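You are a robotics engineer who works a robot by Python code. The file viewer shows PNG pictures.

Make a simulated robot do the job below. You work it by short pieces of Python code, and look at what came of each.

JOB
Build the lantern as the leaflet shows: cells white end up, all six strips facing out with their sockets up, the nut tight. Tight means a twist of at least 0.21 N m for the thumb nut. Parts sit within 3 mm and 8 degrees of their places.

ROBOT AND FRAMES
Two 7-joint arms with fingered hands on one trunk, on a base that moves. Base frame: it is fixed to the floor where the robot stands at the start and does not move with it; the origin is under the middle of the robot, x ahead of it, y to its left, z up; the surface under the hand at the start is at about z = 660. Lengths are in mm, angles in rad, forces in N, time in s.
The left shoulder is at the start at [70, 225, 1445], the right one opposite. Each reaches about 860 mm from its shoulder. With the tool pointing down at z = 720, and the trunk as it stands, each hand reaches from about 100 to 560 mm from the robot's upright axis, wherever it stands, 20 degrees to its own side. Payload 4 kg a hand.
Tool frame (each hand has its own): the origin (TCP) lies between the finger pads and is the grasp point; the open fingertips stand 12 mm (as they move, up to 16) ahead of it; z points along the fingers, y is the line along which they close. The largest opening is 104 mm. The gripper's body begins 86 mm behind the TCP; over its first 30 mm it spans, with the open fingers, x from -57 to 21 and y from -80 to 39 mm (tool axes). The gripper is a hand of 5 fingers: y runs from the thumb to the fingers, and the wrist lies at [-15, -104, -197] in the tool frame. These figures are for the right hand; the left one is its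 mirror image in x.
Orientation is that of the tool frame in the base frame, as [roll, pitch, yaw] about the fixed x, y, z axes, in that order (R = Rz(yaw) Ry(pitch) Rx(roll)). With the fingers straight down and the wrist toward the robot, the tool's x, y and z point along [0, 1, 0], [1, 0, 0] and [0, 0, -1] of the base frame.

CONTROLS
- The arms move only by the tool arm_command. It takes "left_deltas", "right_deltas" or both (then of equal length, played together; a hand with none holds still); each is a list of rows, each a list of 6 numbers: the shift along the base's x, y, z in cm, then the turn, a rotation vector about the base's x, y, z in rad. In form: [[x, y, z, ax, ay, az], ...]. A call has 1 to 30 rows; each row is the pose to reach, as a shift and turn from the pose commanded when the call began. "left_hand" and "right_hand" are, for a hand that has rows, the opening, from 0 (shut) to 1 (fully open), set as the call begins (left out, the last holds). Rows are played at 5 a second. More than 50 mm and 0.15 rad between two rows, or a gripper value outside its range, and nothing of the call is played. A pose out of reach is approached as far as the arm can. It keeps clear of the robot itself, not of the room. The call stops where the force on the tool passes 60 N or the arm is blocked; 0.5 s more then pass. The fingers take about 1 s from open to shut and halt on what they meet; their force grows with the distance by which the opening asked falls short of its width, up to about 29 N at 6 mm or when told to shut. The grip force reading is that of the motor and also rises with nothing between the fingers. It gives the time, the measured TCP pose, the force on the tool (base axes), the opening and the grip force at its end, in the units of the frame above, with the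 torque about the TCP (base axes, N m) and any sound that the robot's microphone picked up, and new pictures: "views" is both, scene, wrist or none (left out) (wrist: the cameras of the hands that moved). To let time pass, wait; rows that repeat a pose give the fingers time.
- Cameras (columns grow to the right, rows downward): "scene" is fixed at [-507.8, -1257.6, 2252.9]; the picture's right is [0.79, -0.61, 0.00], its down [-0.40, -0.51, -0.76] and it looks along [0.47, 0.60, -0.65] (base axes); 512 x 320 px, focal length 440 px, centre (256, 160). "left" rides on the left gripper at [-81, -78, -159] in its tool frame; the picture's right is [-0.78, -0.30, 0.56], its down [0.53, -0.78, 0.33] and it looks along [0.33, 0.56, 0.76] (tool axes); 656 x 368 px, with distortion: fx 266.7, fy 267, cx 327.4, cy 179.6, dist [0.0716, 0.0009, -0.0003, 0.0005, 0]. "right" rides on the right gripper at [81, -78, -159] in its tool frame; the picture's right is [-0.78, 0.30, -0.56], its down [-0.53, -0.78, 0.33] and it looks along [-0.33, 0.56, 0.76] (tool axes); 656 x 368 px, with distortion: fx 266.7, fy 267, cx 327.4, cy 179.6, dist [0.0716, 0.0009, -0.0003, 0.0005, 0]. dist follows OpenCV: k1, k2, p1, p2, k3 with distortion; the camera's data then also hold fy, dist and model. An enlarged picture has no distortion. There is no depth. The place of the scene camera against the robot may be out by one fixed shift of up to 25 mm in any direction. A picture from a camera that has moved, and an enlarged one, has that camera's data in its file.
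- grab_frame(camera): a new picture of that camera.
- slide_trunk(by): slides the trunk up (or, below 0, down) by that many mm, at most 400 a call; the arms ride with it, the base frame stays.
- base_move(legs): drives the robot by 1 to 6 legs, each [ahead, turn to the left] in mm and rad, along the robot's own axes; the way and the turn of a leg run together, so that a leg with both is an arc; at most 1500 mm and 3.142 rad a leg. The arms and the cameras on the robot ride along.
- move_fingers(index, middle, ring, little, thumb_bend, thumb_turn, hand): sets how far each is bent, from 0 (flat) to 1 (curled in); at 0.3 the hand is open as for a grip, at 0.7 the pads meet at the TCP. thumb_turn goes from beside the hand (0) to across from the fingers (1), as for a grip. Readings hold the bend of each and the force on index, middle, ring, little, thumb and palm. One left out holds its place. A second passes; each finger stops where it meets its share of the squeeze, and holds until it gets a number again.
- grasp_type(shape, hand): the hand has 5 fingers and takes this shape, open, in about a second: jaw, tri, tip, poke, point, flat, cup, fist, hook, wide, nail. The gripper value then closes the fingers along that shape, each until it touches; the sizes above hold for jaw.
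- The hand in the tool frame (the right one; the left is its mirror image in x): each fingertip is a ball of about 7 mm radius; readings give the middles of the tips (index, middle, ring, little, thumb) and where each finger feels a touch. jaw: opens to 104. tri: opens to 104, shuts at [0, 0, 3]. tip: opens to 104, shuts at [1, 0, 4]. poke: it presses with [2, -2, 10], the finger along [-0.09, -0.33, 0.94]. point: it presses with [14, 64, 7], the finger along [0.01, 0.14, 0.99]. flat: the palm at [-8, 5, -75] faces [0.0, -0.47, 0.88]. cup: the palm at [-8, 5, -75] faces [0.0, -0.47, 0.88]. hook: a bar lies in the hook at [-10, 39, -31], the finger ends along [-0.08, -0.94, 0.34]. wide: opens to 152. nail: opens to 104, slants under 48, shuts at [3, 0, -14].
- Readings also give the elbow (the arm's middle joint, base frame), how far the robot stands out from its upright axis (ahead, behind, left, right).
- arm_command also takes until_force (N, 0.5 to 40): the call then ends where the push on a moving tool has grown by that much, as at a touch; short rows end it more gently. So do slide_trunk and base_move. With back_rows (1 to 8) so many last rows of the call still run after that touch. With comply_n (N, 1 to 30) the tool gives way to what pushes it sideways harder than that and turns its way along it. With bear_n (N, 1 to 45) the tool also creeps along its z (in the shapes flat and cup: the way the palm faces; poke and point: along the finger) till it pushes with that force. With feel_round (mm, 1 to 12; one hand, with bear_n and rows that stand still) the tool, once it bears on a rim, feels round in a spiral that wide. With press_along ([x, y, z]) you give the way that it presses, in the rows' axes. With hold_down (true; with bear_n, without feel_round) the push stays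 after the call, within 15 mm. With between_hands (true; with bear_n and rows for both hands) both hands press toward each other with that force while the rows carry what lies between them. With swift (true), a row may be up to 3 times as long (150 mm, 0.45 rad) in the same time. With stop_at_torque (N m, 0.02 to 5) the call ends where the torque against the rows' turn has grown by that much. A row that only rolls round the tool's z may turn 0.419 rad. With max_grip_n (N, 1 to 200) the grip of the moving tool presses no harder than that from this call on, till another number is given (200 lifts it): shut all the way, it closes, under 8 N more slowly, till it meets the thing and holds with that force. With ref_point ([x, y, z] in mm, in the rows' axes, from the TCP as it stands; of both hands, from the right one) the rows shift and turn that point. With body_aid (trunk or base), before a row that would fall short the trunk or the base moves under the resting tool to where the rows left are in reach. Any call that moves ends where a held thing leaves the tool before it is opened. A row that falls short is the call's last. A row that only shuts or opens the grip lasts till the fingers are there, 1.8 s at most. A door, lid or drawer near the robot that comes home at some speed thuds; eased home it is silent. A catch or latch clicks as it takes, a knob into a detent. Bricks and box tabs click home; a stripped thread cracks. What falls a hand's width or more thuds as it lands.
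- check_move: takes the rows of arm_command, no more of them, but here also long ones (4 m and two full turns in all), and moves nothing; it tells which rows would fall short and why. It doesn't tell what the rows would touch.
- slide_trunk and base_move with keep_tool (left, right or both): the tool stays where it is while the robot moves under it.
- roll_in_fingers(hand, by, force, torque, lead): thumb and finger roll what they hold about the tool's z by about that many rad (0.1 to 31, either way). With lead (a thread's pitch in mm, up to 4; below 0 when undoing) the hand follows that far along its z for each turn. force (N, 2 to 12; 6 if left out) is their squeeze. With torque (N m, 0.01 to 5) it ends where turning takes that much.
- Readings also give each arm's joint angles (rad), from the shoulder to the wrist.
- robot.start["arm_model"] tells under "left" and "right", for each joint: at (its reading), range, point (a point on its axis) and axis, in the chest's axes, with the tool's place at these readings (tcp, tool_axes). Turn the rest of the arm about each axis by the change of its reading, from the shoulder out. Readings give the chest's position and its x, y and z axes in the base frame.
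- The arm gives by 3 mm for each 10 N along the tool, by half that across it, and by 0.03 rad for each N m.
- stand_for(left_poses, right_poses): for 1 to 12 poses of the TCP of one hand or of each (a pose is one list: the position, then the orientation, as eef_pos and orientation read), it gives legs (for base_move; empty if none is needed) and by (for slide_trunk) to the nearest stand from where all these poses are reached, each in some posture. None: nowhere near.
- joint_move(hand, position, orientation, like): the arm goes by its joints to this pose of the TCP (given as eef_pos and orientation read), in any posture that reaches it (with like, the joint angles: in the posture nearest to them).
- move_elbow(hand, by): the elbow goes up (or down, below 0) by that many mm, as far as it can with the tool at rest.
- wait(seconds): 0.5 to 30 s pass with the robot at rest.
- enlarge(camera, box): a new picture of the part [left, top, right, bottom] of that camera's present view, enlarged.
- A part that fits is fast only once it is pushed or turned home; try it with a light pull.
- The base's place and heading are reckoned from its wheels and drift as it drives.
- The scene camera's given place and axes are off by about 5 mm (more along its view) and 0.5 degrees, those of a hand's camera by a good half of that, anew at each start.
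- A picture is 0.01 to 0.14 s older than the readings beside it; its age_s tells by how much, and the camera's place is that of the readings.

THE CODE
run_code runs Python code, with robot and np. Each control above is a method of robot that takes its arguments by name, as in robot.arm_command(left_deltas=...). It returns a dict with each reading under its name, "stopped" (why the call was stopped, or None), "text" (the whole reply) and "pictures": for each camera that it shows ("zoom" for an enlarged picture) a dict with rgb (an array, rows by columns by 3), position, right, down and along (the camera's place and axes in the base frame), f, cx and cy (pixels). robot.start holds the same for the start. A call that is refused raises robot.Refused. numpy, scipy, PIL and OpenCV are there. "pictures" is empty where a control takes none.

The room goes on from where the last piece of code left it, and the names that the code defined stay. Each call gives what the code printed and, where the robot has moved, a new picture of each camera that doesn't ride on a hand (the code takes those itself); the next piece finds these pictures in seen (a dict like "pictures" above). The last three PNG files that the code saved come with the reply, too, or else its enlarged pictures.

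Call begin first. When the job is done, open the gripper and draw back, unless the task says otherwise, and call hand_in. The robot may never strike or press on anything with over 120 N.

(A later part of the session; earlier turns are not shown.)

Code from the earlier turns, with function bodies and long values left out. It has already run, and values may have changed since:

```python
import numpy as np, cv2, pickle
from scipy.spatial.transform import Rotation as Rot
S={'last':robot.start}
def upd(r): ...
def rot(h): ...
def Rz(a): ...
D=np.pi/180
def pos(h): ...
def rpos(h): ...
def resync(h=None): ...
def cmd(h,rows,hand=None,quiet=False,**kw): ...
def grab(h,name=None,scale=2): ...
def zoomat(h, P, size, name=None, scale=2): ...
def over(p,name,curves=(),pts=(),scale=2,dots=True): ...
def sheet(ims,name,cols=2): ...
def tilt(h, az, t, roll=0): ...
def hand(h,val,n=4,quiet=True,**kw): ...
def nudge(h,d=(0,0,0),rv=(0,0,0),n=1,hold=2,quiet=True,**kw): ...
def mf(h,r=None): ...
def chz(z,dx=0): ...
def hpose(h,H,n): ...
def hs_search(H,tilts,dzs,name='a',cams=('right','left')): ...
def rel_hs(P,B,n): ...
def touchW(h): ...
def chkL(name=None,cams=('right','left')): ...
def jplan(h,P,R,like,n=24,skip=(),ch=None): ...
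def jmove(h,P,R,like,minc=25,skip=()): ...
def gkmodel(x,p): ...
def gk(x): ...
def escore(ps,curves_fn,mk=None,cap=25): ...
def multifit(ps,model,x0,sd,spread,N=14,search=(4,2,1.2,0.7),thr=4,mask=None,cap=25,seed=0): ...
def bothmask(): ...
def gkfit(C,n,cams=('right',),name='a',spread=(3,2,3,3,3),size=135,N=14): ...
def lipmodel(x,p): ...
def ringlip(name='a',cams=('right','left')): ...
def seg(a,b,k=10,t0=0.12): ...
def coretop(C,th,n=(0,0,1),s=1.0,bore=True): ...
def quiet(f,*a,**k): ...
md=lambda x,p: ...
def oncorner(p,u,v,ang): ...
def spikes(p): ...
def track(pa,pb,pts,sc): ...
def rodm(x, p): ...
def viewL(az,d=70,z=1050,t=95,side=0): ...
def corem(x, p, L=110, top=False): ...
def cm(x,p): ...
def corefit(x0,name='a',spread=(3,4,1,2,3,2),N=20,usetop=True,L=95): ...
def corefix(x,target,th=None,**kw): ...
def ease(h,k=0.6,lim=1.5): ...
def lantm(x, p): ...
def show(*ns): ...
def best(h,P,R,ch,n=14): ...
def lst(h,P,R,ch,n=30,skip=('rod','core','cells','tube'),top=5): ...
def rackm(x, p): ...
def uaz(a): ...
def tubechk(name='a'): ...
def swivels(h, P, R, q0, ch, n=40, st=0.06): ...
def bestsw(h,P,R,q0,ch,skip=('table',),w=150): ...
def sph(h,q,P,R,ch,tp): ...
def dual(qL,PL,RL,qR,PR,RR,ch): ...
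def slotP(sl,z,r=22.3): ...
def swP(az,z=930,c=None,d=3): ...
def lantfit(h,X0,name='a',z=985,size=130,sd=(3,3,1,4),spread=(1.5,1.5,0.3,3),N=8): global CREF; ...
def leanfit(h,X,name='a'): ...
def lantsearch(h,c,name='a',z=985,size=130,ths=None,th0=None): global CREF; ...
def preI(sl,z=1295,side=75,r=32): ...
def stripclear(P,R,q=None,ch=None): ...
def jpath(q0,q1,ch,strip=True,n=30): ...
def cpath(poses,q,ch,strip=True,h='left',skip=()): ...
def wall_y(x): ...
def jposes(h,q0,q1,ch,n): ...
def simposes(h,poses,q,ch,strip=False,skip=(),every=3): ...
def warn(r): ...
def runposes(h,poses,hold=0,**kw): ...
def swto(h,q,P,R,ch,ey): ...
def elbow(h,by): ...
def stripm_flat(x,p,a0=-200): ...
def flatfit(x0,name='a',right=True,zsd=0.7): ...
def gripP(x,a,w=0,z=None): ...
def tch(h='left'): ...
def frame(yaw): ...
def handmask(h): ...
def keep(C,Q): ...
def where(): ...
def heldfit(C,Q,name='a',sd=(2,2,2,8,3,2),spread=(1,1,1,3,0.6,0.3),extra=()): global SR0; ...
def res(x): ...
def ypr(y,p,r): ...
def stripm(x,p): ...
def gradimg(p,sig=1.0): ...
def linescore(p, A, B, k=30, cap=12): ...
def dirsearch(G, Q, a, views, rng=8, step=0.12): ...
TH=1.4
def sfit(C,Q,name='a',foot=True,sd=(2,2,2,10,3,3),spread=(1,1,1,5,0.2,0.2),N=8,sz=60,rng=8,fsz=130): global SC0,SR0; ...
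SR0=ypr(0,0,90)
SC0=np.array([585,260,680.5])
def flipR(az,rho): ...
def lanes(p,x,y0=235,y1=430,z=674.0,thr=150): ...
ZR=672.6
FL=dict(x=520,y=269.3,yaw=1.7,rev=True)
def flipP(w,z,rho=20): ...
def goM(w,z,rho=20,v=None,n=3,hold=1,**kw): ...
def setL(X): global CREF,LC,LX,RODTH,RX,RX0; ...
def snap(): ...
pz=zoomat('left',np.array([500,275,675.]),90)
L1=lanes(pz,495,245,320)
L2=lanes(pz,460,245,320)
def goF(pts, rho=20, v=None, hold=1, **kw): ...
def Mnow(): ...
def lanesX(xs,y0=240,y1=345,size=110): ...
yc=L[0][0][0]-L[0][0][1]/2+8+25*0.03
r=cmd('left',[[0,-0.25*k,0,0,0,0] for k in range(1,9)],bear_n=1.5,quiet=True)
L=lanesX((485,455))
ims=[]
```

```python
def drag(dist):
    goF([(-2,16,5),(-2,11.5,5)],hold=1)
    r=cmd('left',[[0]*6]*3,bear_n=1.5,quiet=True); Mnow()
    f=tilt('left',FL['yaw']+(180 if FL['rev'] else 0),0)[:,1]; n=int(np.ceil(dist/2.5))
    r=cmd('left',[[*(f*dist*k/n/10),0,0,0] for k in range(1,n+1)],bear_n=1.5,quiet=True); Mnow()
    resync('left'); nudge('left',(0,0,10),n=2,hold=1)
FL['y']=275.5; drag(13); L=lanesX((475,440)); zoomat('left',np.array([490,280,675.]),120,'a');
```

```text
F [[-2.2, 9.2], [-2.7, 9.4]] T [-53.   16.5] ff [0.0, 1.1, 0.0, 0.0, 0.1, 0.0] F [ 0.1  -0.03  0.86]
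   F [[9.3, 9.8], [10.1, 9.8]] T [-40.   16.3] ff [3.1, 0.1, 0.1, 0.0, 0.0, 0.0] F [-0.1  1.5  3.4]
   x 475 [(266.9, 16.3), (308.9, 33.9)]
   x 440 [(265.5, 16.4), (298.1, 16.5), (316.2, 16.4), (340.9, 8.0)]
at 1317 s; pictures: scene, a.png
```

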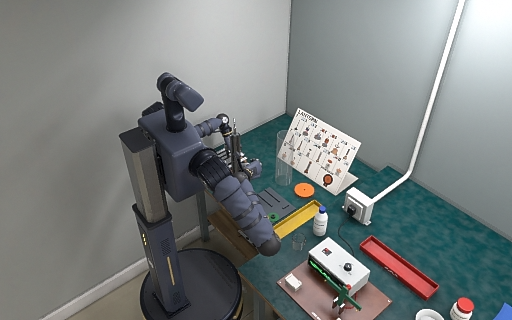

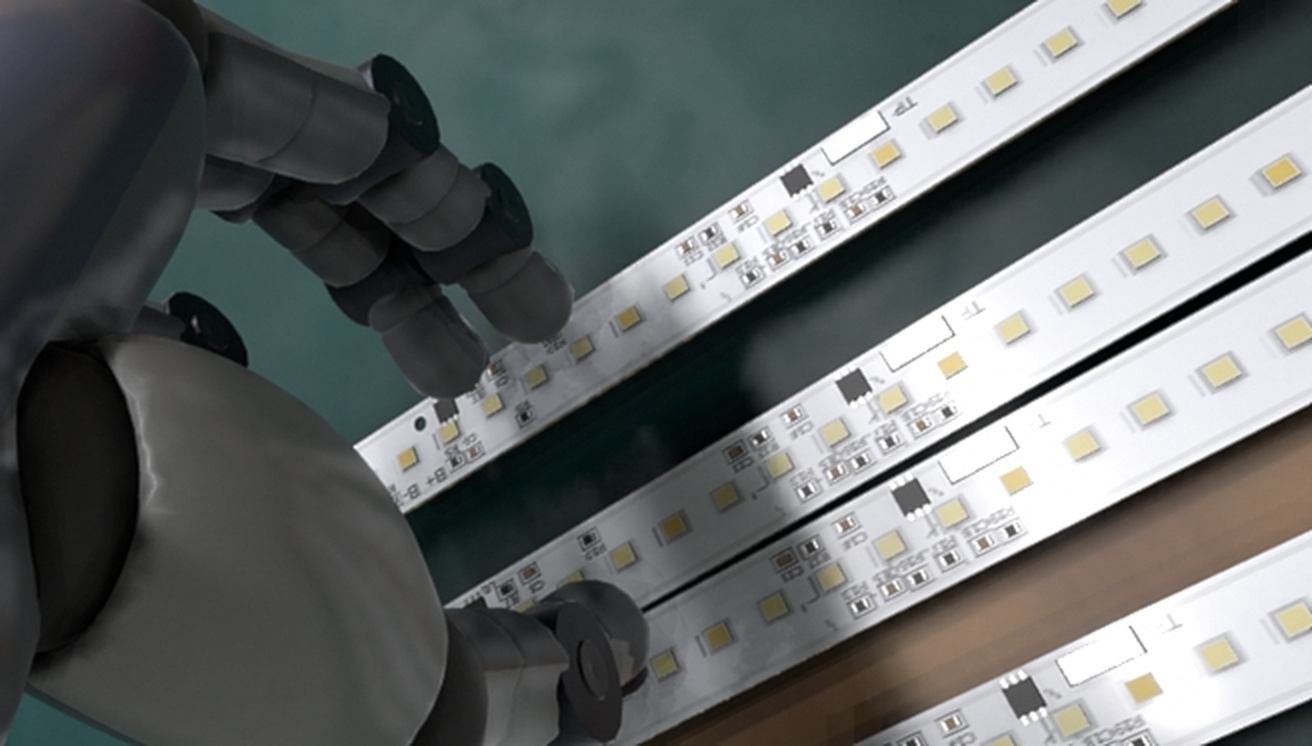

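```python
FL.update(x=518,y=268.6,yaw=2.3); ims=[]
goM(0,14,rho=12,v=0.18,n=3,hold=2); FL['v']=0.18; Mnow()
r=goM(0,6,rho=12,n=2,hold=2); Mnow()
r=goM(0,-0.3,rho=12,n=5,hold=0,until_force=3); print(r['stopped']); upd(robot.wait(seconds=0.5)); Mnow(); snap()
r=goM(-0.5,-0.5,rho=12,v=0.11,n=1,hold=4,max_grip_n=7); Mnow(); snap()
upd(robot.wait(seconds=1.5)); Mnow(); snap()
sheet(ims,'a')
```

```text
F [[17.0, 10.1], [17.9, 9.8]] T [-15.5  17.6] ff [0.0, 0.1, 0.1, 0.0, 0.0, 0.0] F [0.12 0.13 0.08]
   F [[15.0, 1.4], [16.3, 1.3]] T [-17.    9.5] ff [0.0, 0.1, 0.0, 0.0, 0.0, 0.0] F [ 0.08  0.11 -0.33]
None
   F [[15.4, -4.4], [16.8, -4.4]] T [-16.6   3.6] ff [0.4, 0.0, 0.1, 0.1, 0.1, 0.0] F [-0.12 -0.11  0.14]
STOPPED stopped in row 5 (left hand): the held thing left the tool; the commanded pose is now the measured one
   F [[10.1, -5.1], [9.7, -4.1]] T [-15.8   1.9] ff [0.0, 0.0, 0.0, 0.0, 0.0, 0.0] F [0.06 0.23 0.03]
   F [[10.1, -5.1], [9.7, -4.1]] T [-15.8   1.9] ff [0.1, 0.0, 0.0, 0.0, 0.1, 0.1] F [-0.02 -0.07 -0.18]
at 1324 s; pictures: scene, a.png
```

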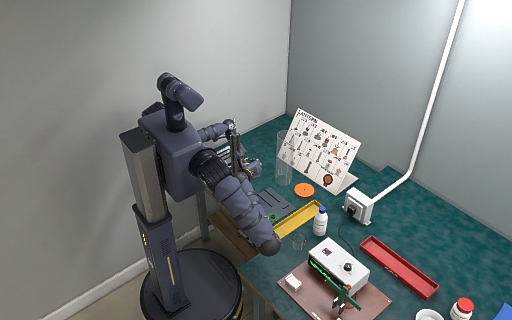

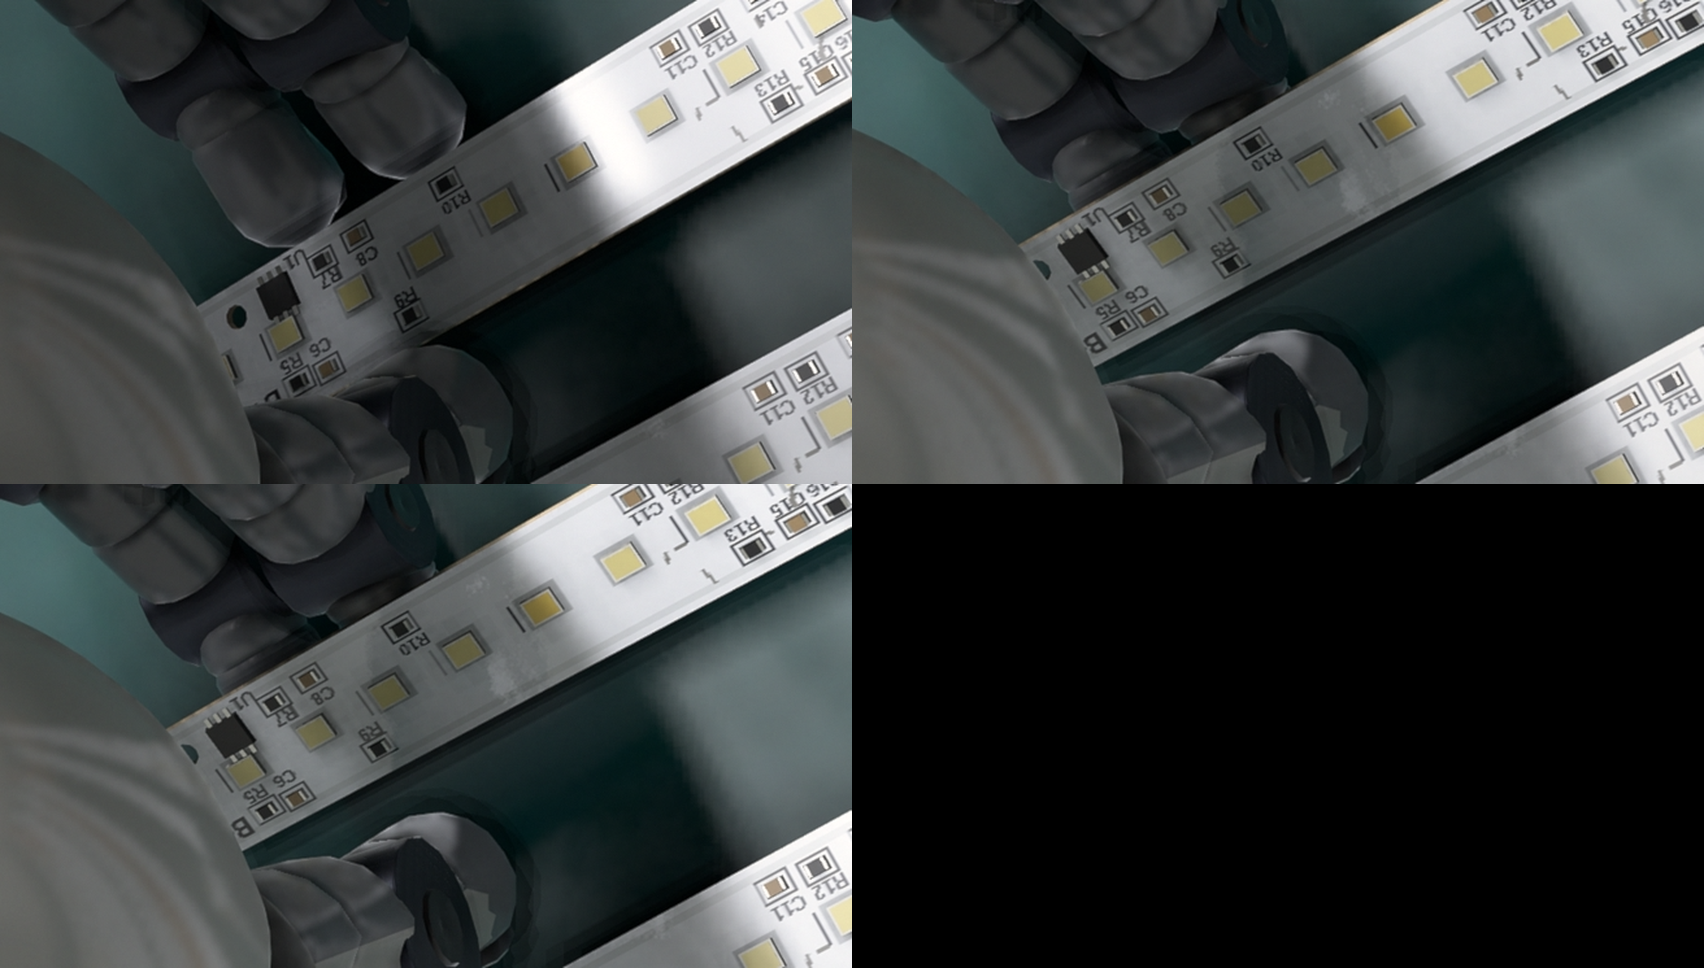

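```python
def leanfit2(w0,al0,name='a',N=20):
    # strip resting on its thumb-side edge on the rails; w: place of that edge at the hand
    global SR0,SC0
    az=FL['yaw']+(180 if FL['rev'] else 0); f=tilt('left',az,0)[:,1]; u0=uaz(FL['yaw']); o=np.array([FL['x'],FL['y'],ZR])
    ps=[zoomat('left',o-u0*(25 if FL['rev'] else -30)+[0,0,5],60),zoomat('left',o-u0*(130 if FL['rev'] else 110),80)]
    def md(x,p):
        u=Rz(x[2]*D)@u0+np.array([0,0,x[4]/200]); e=o+f*x[0]+[0,0,x[3]]; c=f*np.cos(x[1]*D)+np.array([0,0,np.sin(x[1]*D)]); n=-f*np.sin(x[1]*D)+np.array([0,0,np.cos(x[1]*D)]); out=[]
        for a0,a1 in (((-60,-12),(-170,-80)) if FL['rev'] else ((14,60),(-150,-85))):
            out+=[seg(e+n*TH+u*a0,e+n*TH+u*a1,24,0.02),seg(e+c*16+u*a0,e+c*16+u*a1,24,0.02)]
        return out
    x=multifit(ps,md,[w0,al0,0,0,0],[5,20,3,0.5,0.5],[3,12,1,0,0],N=N,search=(2,1,0.6),thr=15,cap=60)
    if name: sheet([over(p,None,md(x,p),scale=1.4) for p in ps],name)
    return x
x=leanfit2(-2,30); grab('left','b');
```

```text
scores [6304, 6304, 6269, 6264, 3968, 3796]
   edgefit [-1.   31.28 -2.37 -0.    0.01] inl [24, 24, 0, 0, 0, 3, 24, 24]
at 1324 s; pictures: a.png, b.png
```

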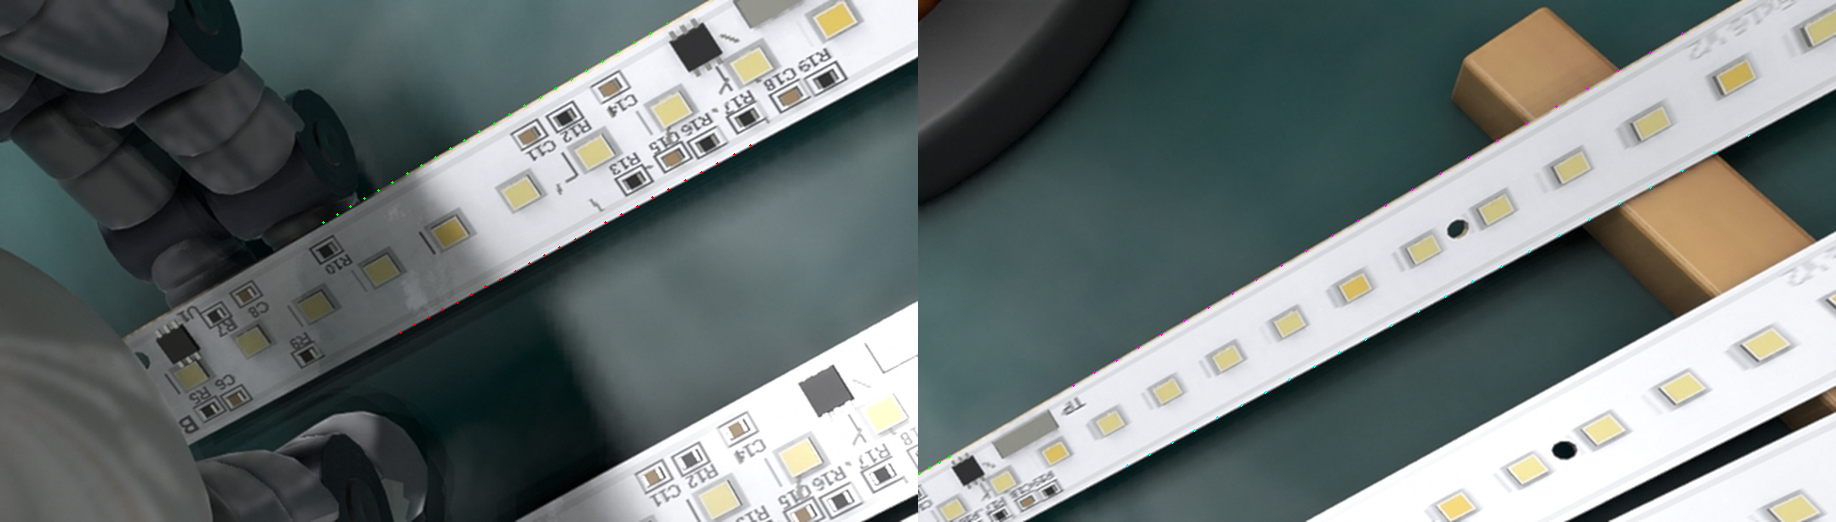

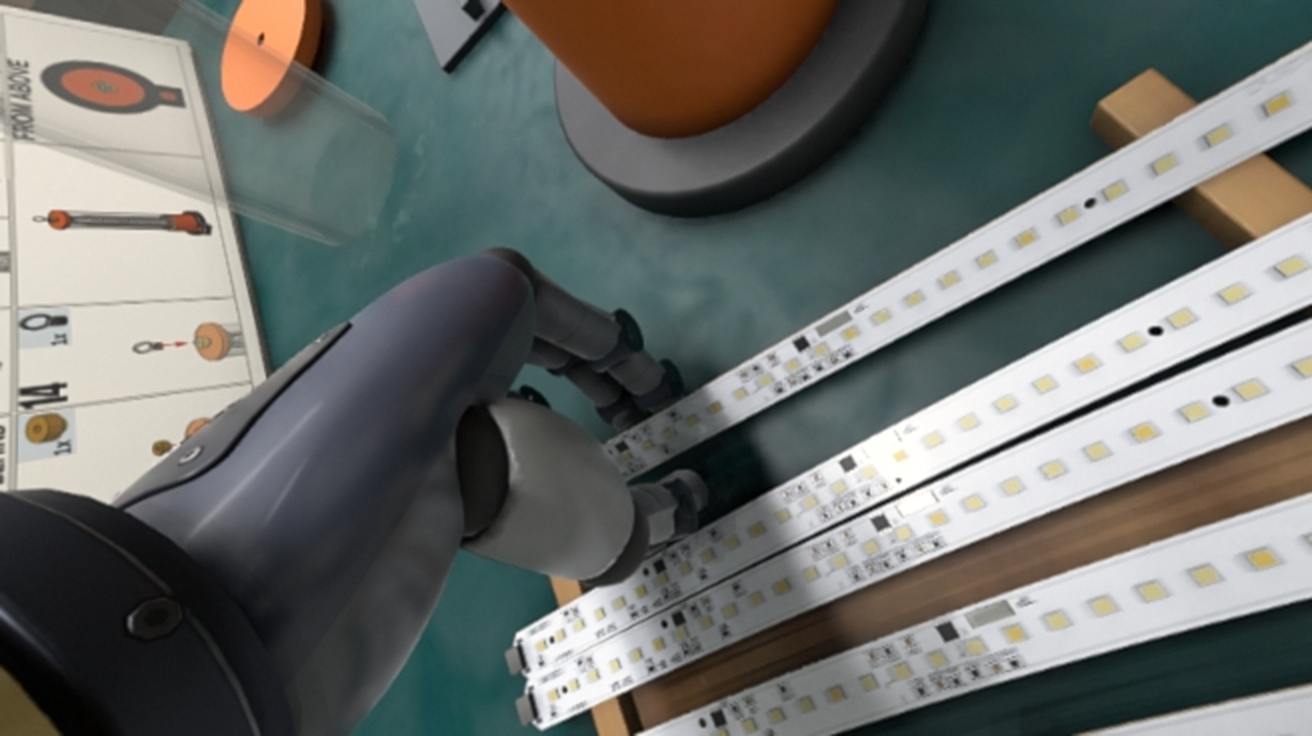

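```python
Mnow(); tch()
x=leanfit2(-1,31,'a'); print(np.round(x,1))
p=grab('left'); 
from PIL import Image
Image.fromarray(p['rgb']).resize((1312,736)).save('b.png')
print(S['last']['text'][-1500:])
```

```text
F [[10.1, -5.1], [9.7, -4.1]] T [-15.8   1.9] ff [0.1, 0.0, 0.0, 0.0, 0.1, 0.1] F [-0.02 -0.07 -0.18]
   tips [[-7.3, 12.8, 4.9], [9.0, 12.2, 4.1]] [0.9, -14.0, 3.5] touch None ff [0.1, 0.0, 0.0, 0.0, 0.1, 0.1]
   scores [6289, 6289, 3915, 3873, 3769, 3686]
   edgefit [-1.   31.24 -2.38 -0.   -0.02] inl [24, 24, 0, 0, 0, 3, 24, 24]
[-1.  31.2 -2.4 -0.  -0. ]
clock: 1324.1
left_eef_pos: [517.7, 270.0, 675.0]
left_orientation: [-2.932, -0.003, 0.039]
left_ft_force: [-0.6, 0.1, 0.2]
left_mean force: [-0.02, -0.07, -0.18]
left_wrist_torque: [0.02, -0.01, -0.01]
left_finger_gap: 11.5
left_finger_force: 0.0
left_shape: tri
left_bend: [0.65, 0.66, 0.95, 0.96, 0.65, 1.0]
left_finger forces: [0.1, 0.0, 0.0, 0.0, 0.1, 0.1]
left_fingertips: [[-7.3, 12.8, 4.9], [9.0, 12.2, 4.1], [25.4, -6.6, -55.2], [36.4, -8.1, -61.6], [0.9, -14.0, 3.5]]
left_joint angles: [0.325, 0.398, -0.192, 1.312, 0.867, -1.529, -1.457]
left_elbow: [222.5, 348.2, 903.9]
right_eef_pos: [401.2, -9.6, 928.6]
right_orientation: [3.139, -1.046, 1.315]
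right_ft_force: [0.2, 0.0, -0.9]
right_mean force: [-0.31, 0.0, -0.03]
right_wrist_torque: [-0.02, -0.02, 0.03]
right_finger_gap: 30.7
right_finger_force: 0.0
right_shape: tri
right_bend: [0.58, 0.58, 0.95, 0.96, 0.58, 1.0]
right_finger forces: [0.0, 0.1, 0.0, 0.1, 0.1, 0.0]
right_fingertips: [[8.4, 22.0, 3.8], [-9.1, 21.8, 4.4], [-25.6, -7.9, -55.7], [-36.6, -8.4, -61.6], [-0.2, -23.3, 3.3]]
right_joint angles: [0.284, 0.792, -1.107, 2.487, -0.236, -0.976, 2.154]
right_elbow: [173.5, -451.2, 955.3]
trunk travel left (down, up): [-683.0, 257.0]
robot x, y, heading: [31.8, 1.4, -0.009]
stands out: [549.0, 270.0, 416.0, 522.0]
chest position: [30.0, -0.2, 1188.5]
chest axes: [[1.0, -0.009, -0.0001], [0.009, 1.0, 0.0], [0.0001, 0.0, 1.0]]
stops so far: 1
at 1324 s; pictures: a.png, b.png
```

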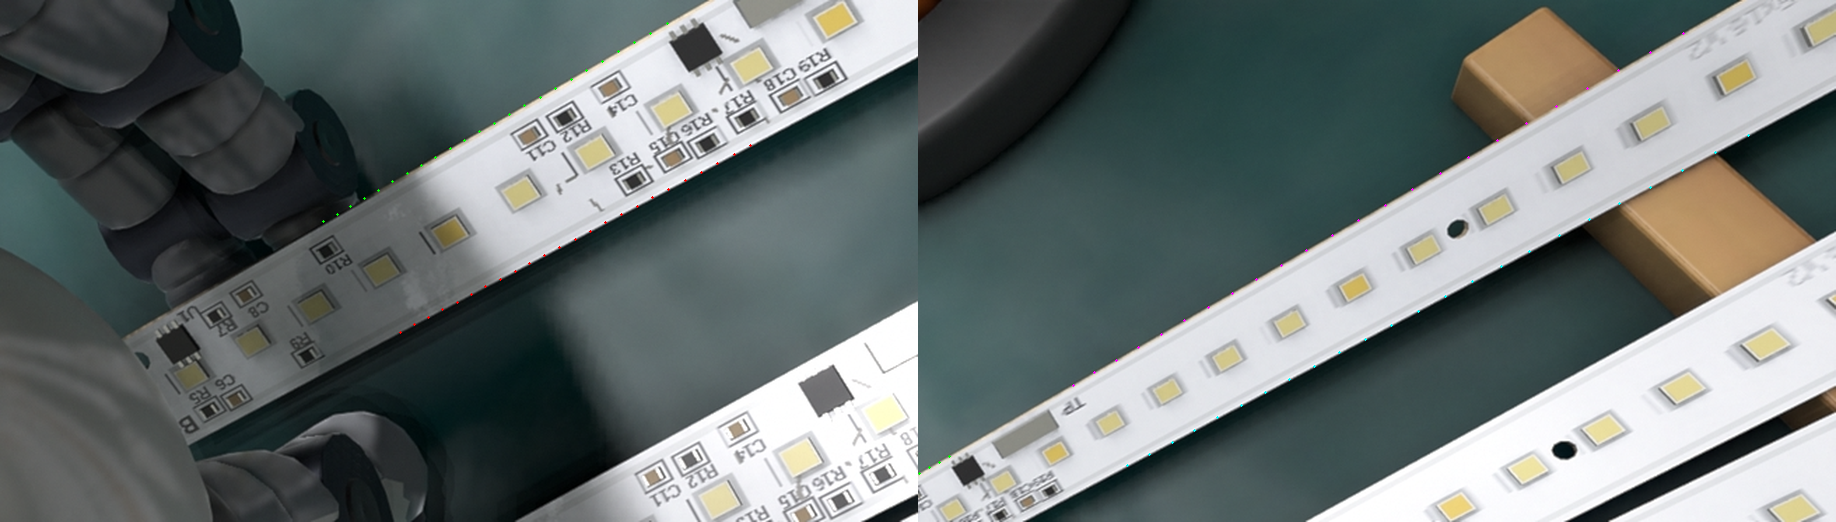

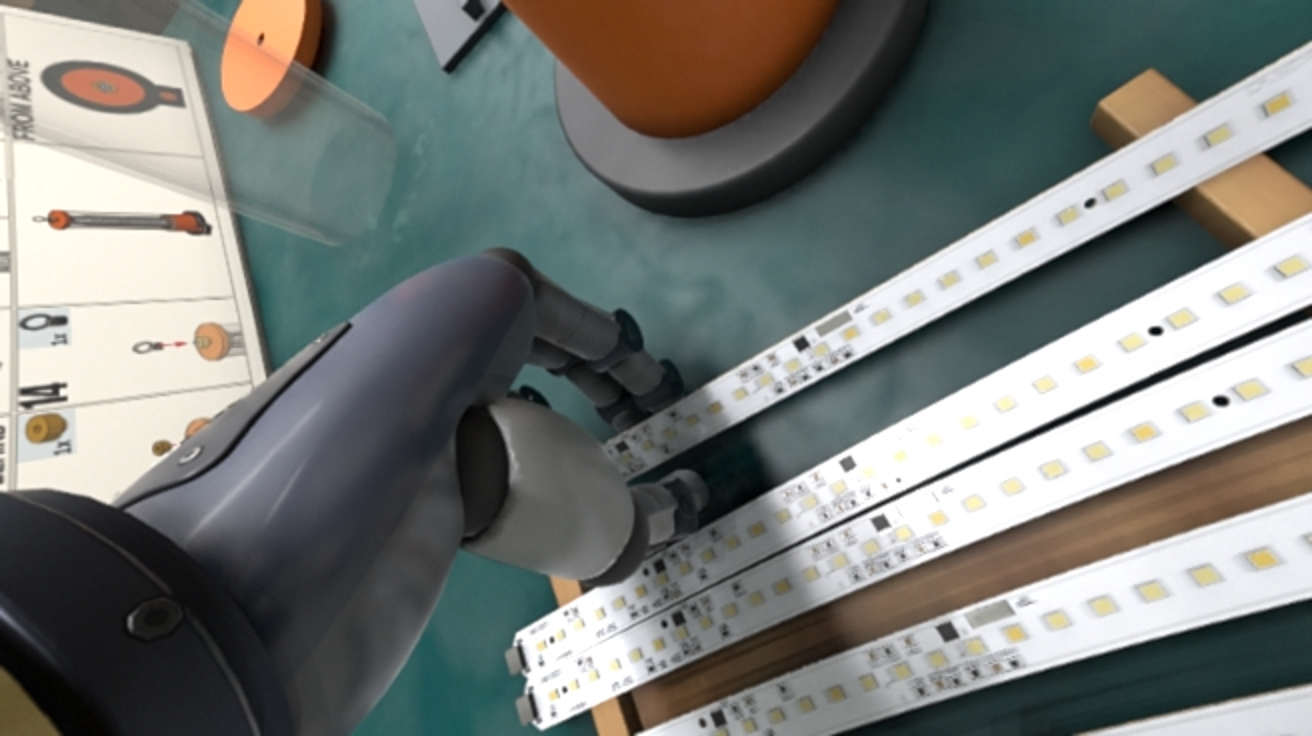

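```python
ims=[]
w,al=-1,31
for z in (3,6):
    goM(0,z,12); Mnow()
    x=leanfit2(w,al+10,None); w,al=x[0],x[1]; snap()
sheet(ims,'a')
```

```text
F [[13.9, -1.5], [13.5, -0.5]] T [-12.    5.5] ff [0.0, 0.0, 0.1, 0.0, 0.0, 0.0] F [0.2 0.  0.8]
   scores [6162, 6161, 4521, 3959, 3260, 3165]
   edgefit [-0.72 35.26 -2.23  0.01  0.07] inl [24, 20, 0, 0, 0, 3, 24, 24]
   F [[13.1, 2.4], [12.7, 3.4]] T [-12.8   9.4] ff [0.0, 0.0, 0.1, 0.1, 0.0, 0.1] F [0.4 0.2 0.7]
   scores [6078, 6078, 6077, 4167, 3810, 3751]
   edgefit [-3.   40.07 -1.68  0.01  0.  ] inl [24, 20, 0, 0, 0, 3, 24, 24]
at 1326 s; pictures: scene, a.png
```

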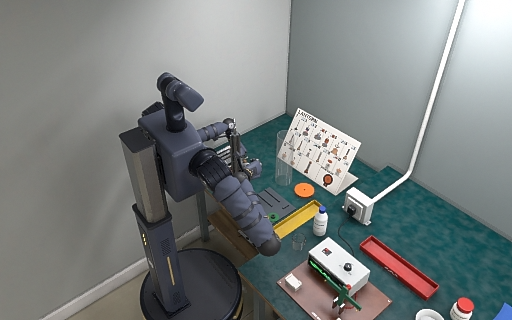

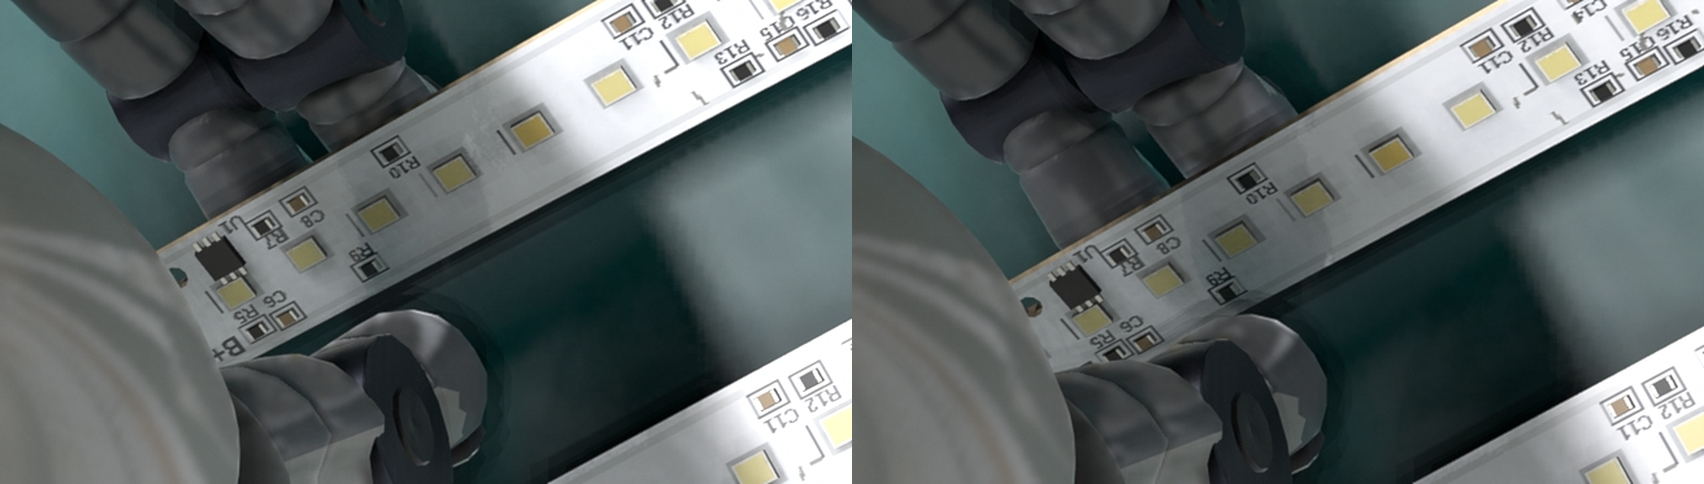

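```python
ims=[]
goM(-2,7.5,12); Mnow(); x=leanfit2(w,al+10,None); w,al=x[0],x[1]; snap()
hand('left',0.06,3,max_grip_n=5); Mnow(); x=leanfit2(w,al+15,None); w,al=x[0],x[1]; snap()
sheet(ims,'a')
```

```text
F [[10.5, 4.2], [10.1, 5.1]] T [-15.4  11. ] ff [0.1, 0.0, 0.0, 0.1, 0.0, 0.0] F [-0.3 -0.3  0.2]
   scores [6081, 6081, 6081, 4449, 4312, 4312]
   edgefit [-4.95 45.3  -0.81 -0.   -0.03] inl [24, 22, 0, 0, 0, 3, 24, 24]
   F [[8.6, 5.8], [8.9, 6.2]] T [-11.5  10.7] ff [0.1, 0.0, 0.0, 0.0, 0.0, 0.1] F [0.04 0.09 0.02]
   scores [6015, 6014, 6014, 6014, 6014, 5091]
   edgefit [-5.77 52.64 -0.53 -0.    0.09] inl [24, 22, 0, 0, 0, 4, 24, 24]
at 1328 s; pictures: scene, a.png
```

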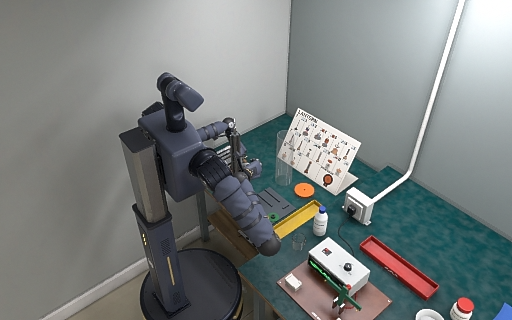

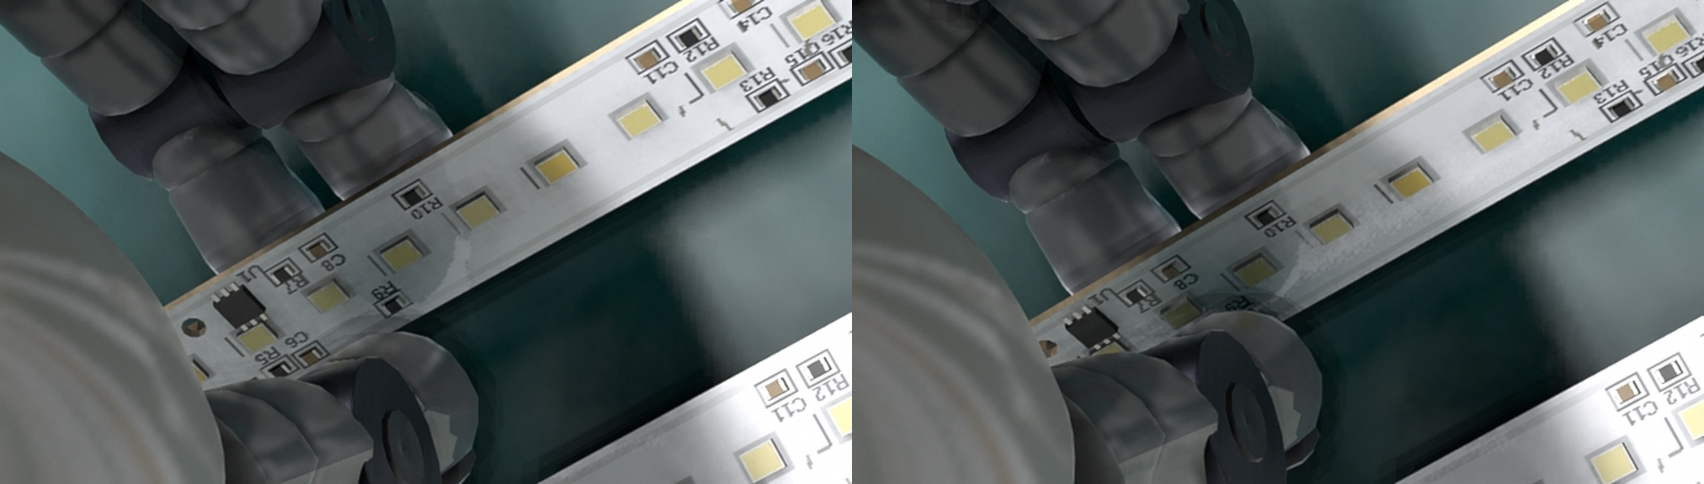

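```python
ims=[]
hand('left',0.0,5,max_grip_n=5); Mnow(); tch(); x=leanfit2(-4,72,'b'); w,al=x[0],x[1]; snap()
sheet(ims,'a')
```

```text
F [[5.0, 5.9], [4.4, 7.1]] T [-8.1 10.4] ff [1.4, 3.0, 0.0, 0.0, 4.7, 0.1] F [0.09 0.14 0.4 ]
   tips [[-7.7, 6.8, 4.6], [9.7, 5.9, 3.6]] [-0.4, -6.9, 2.9] touch [[-7.2, 0.9, 3.1], [9.7, 0.8, 3.2], None, None, [-0.3, -0.9, 3.7]] ff [1.4, 3.0, 0.0, 0.0, 4.7, 0.1]
   scores [5875, 5875, 5875, 3932, 3873, 3815]
   edgefit [-4.04 70.61  0.33  0.   -0.03] inl [24, 22, 0, 0, 0, 4, 24, 24]
at 1330 s; pictures: scene, b.png, a.png
```

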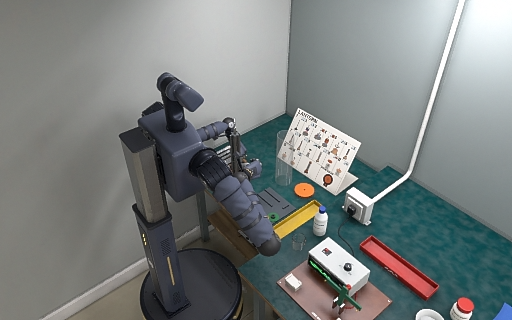

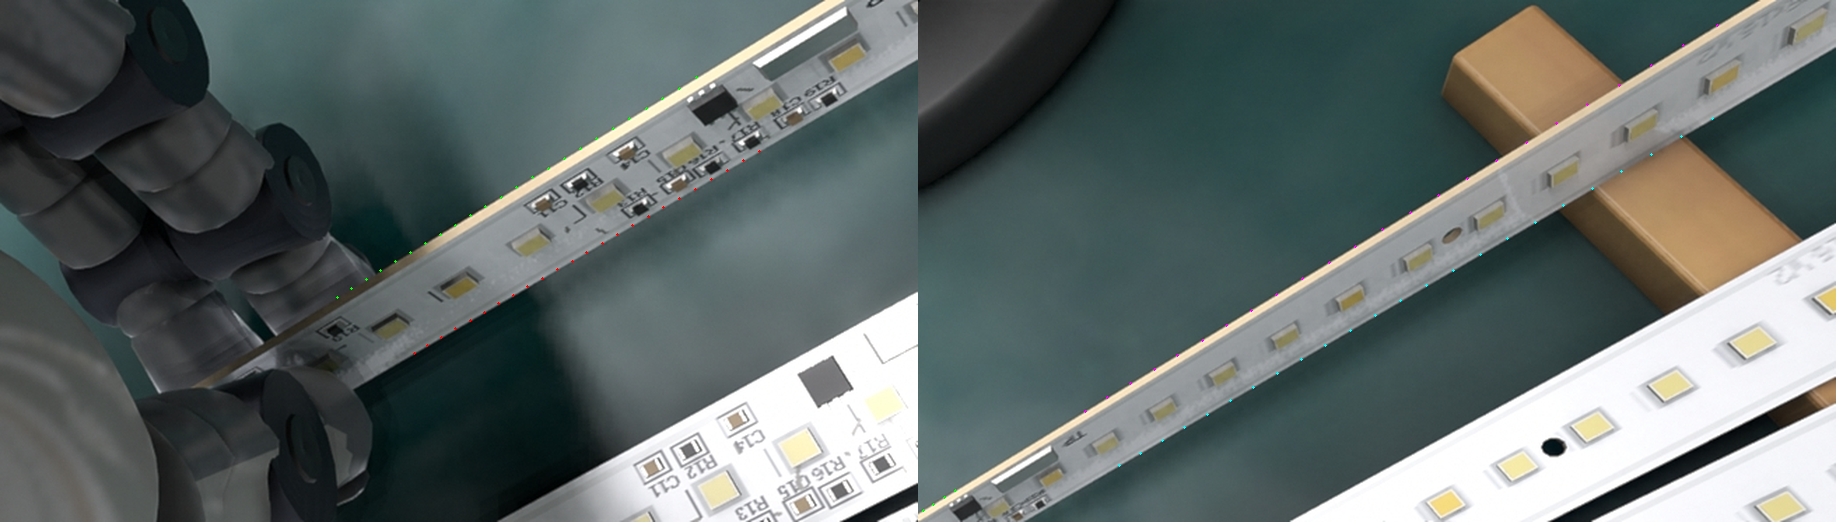

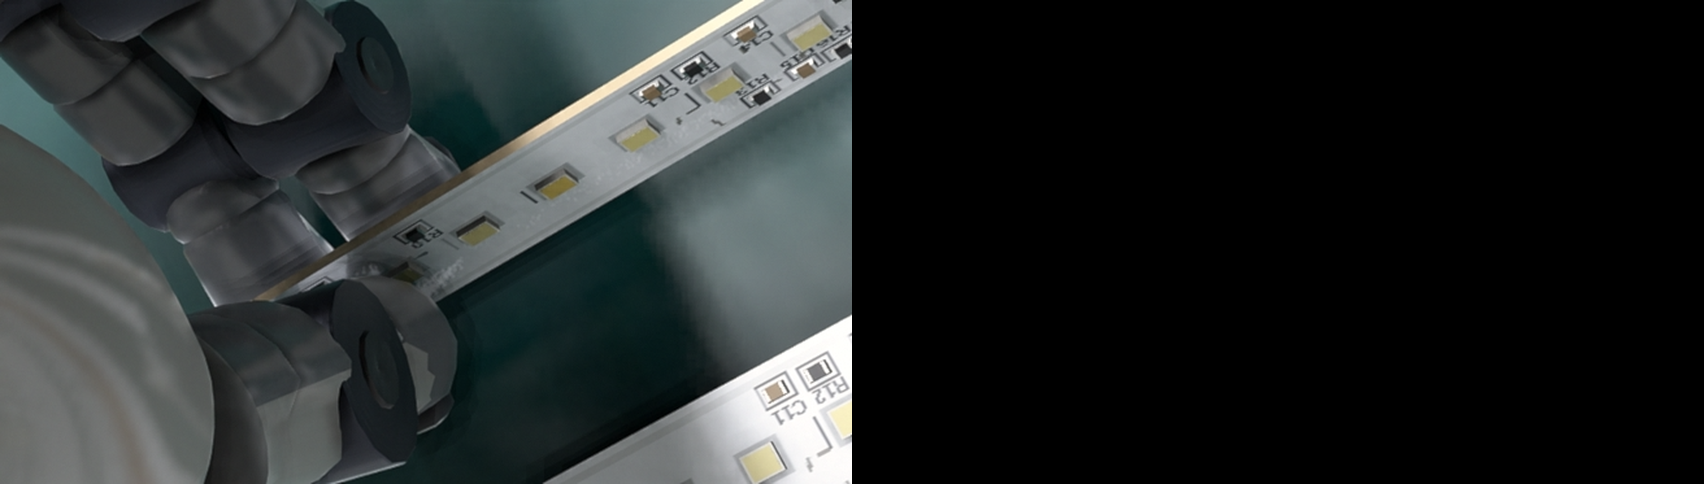

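```python
q=np.array(S['last']['left_joint angles']); 
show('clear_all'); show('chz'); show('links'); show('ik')
FL2=dict(FL)
def fp(w,z,rho,dx=0):
    P,R=flipP(w,z,rho); return P+uaz(FL['yaw'])*dx,R
simposes('left',[fp(-2,9,r,d) for r,d in ((12,0),(6,6),(0,12),(-7,18))],q,None,every=1)
```

```text
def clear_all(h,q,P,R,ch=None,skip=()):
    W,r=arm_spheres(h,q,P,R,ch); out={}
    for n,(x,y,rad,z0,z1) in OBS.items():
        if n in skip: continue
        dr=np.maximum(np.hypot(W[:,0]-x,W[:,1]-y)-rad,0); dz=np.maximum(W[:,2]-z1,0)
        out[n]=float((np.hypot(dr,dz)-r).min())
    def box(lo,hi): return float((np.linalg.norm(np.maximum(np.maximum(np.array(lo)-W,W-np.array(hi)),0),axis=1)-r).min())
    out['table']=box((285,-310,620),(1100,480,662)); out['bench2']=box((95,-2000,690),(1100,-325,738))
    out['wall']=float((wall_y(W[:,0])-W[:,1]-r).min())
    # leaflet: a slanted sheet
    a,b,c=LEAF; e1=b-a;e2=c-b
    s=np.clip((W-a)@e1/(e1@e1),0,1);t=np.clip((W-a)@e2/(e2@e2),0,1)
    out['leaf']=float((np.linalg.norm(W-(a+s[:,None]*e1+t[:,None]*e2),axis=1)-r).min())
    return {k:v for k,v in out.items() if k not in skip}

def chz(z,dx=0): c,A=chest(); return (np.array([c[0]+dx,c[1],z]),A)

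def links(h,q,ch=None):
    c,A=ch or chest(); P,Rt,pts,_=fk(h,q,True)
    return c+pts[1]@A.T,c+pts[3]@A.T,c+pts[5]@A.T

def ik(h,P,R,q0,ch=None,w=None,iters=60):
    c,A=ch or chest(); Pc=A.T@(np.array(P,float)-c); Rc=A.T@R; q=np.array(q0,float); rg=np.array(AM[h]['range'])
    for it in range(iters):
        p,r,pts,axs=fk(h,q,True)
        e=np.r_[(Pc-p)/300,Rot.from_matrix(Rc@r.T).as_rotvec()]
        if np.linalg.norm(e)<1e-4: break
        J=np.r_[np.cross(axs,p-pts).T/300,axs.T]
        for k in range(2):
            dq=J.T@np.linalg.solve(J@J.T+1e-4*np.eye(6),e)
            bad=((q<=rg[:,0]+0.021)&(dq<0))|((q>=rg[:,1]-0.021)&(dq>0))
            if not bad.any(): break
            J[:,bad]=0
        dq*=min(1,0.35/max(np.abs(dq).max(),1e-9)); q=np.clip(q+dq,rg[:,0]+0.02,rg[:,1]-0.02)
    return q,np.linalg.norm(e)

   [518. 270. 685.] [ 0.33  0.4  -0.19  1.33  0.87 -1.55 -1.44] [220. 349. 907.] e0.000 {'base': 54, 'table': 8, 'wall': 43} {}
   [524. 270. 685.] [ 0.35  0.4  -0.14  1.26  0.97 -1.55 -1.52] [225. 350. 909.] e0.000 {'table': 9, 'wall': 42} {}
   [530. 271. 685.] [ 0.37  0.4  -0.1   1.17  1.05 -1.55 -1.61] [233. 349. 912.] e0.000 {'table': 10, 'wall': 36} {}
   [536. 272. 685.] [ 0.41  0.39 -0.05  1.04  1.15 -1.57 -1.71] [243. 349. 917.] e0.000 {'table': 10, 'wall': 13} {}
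at 1330 s; pictures: none, as the robot has not moved
```

```python
def goposes(poses,hold=1,v=None,**kw):
    P0,R0=pos('left'),rot('left'); rows=[[float(a) for a in np.r_[(P-P0)/10,Rot.from_matrix(R@R0.T).as_rotvec()]] for P,R in poses]
    r=cmd('left',rows+[rows[-1]]*hold,hand=v,quiet=True,**kw); warn(r); return r
hand('left',0.0,3,max_grip_n=8)
ps=[fp(-2,9,12),fp(-2,11,12)]+[fp(-2+7*s,11,12-19*s,18*s) for s in np.linspace(0.125,1,8)]
goposes(ps,2); 
FL['x']+=18*np.cos(FL['yaw']*D); FL['y']+=18*np.sin(FL['yaw']*D)
Mnow(); tch(); print(S['last']['left_elbow'],S['last']['stands out'])
def leanfit3(x0,name='a',N=20,sig=(3,10,2,2,2),rng=(3,8,1,2,1)):
    az=FL['yaw']+(180 if FL['rev'] else 0); f=tilt('left',az,0)[:,1]; u0=uaz(FL['yaw']); o=np.array([FL['x'],FL['y'],ZR])
    ps=[zoomat('left',o-u0*(25 if FL['rev'] else -30)+[0,0,5],60),zoomat('left',o-u0*(130 if FL['rev'] else 110),80)]
    def md(x,p):
        u=Rz(x[2]*D)@u0+np.array([0,0,x[4]/200]); e=o+f*x[0]+[0,0,x[3]]; c=f*np.cos(x[1]*D)+np.array([0,0,np.sin(x[1]*D)]); n=-f*np.sin(x[1]*D)+np.array([0,0,np.cos(x[1]*D)]); out=[]
        for a0,a1 in (((-60,-12),(-170,-80)) if FL['rev'] else ((14,60),(-150,-85))):
            out+=[seg(e+n*TH+u*a0,e+n*TH+u*a1,24,0.02),seg(e+c*16+u*a0,e+c*16+u*a1,24,0.02)]
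        return out
    x=multifit(ps,md,x0,list(sig),list(rng),N=N,search=(2,1,0.6),thr=15,cap=60)
    if name: sheet([over(p,None,md(x,p),scale=1.4) for p in ps],name)
    return x
x=leanfit3([5,90,0,3,0]); print(np.round(x,1))
```

```text
F [[14.4, 12.6], [12.5, 12.3]] T [ 0.2 12.1] ff [3.2, 4.3, 0.0, 0.0, 7.5, 0.1] F [-0.03  0.17 -0.54]
   tips [[-8.2, 7.6, 3.7], [8.4, 5.8, 3.7]] [0.0, -6.5, 2.4] touch [[-8.9, 0.5, 2.7], [7.7, 0.6, 2.6], None, None, [0.1, -1.3, 3.3]] ff [3.2, 4.3, 0.0, 0.0, 7.5, 0.1]
[239.7, 343.8, 914.1] [567.0, 270.0, 454.0, 522.0]
   scores [4760, 3056, 1855, 1836, 1810, 1706]
   edgefit [ 7.96 95.5   2.6   0.7   1.43] inl [13, 24, 0, 0, 6, 2, 24, 22]
[ 8.  95.5  2.6  0.7  1.4]
at 1333 s; pictures: scene, a.png
```

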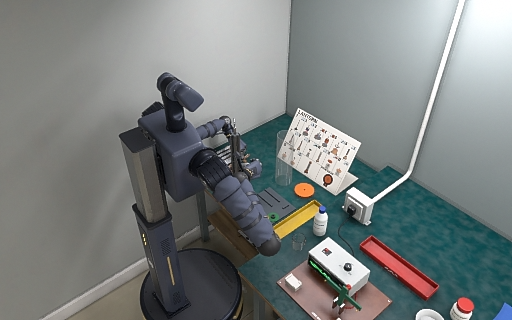

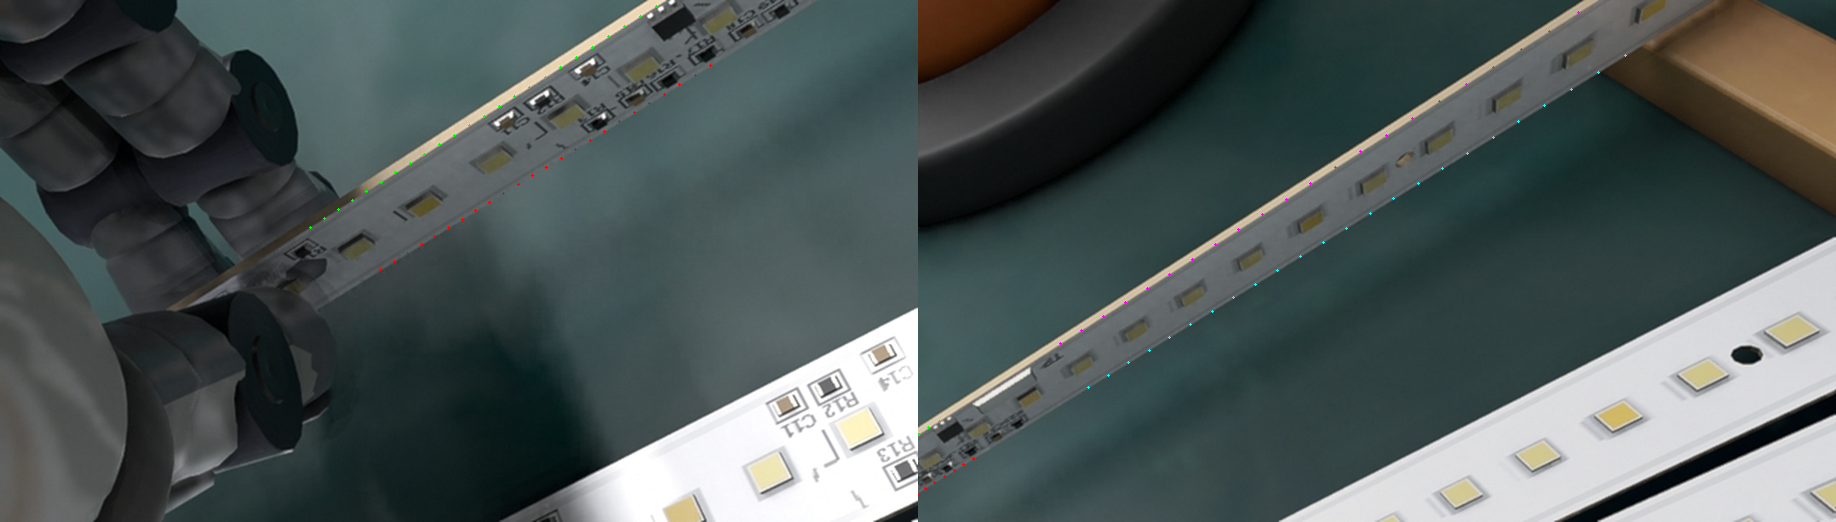

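```python
FL['yaw']-=4
goposes([fp(5,11.5,-7),fp(5,11.5,-7),fp(5,10,-7),fp(5,8.5,-7),fp(5,7.5,-7)],2); Mnow(); tch()
x=leanfit2(6,90,'a'); print(np.round(x,1))
p=grab('left'); Image.fromarray(p['rgb']).resize((1312,736)).save('b.png')
```

```text
F [[11.9, 8.3], [10.1, 8.1]] T [-2.3  7.9] ff [3.2, 4.3, 0.0, 0.0, 7.5, 0.0] F [-0.21 -0.11 -0.14]
   tips [[-8.2, 7.6, 3.7], [8.4, 5.8, 3.7]] [0.0, -6.5, 2.4] touch [[-7.4, 2.0, 2.5], [7.5, 1.3, 3.5], None, None, [-0.1, -1.5, 2.0]] ff [3.2, 4.3, 0.0, 0.0, 7.5, 0.0]
   scores [4921, 4920, 4918, 4267, 3343, 3338]
   edgefit [ 5.74 91.6   2.15 -0.01 -0.25] inl [8, 21, 0, 0, 7, 3, 24, 22]
[ 5.7 91.6  2.2 -0.  -0.3]
at 1335 s; pictures: scene, a.png, b.png
```

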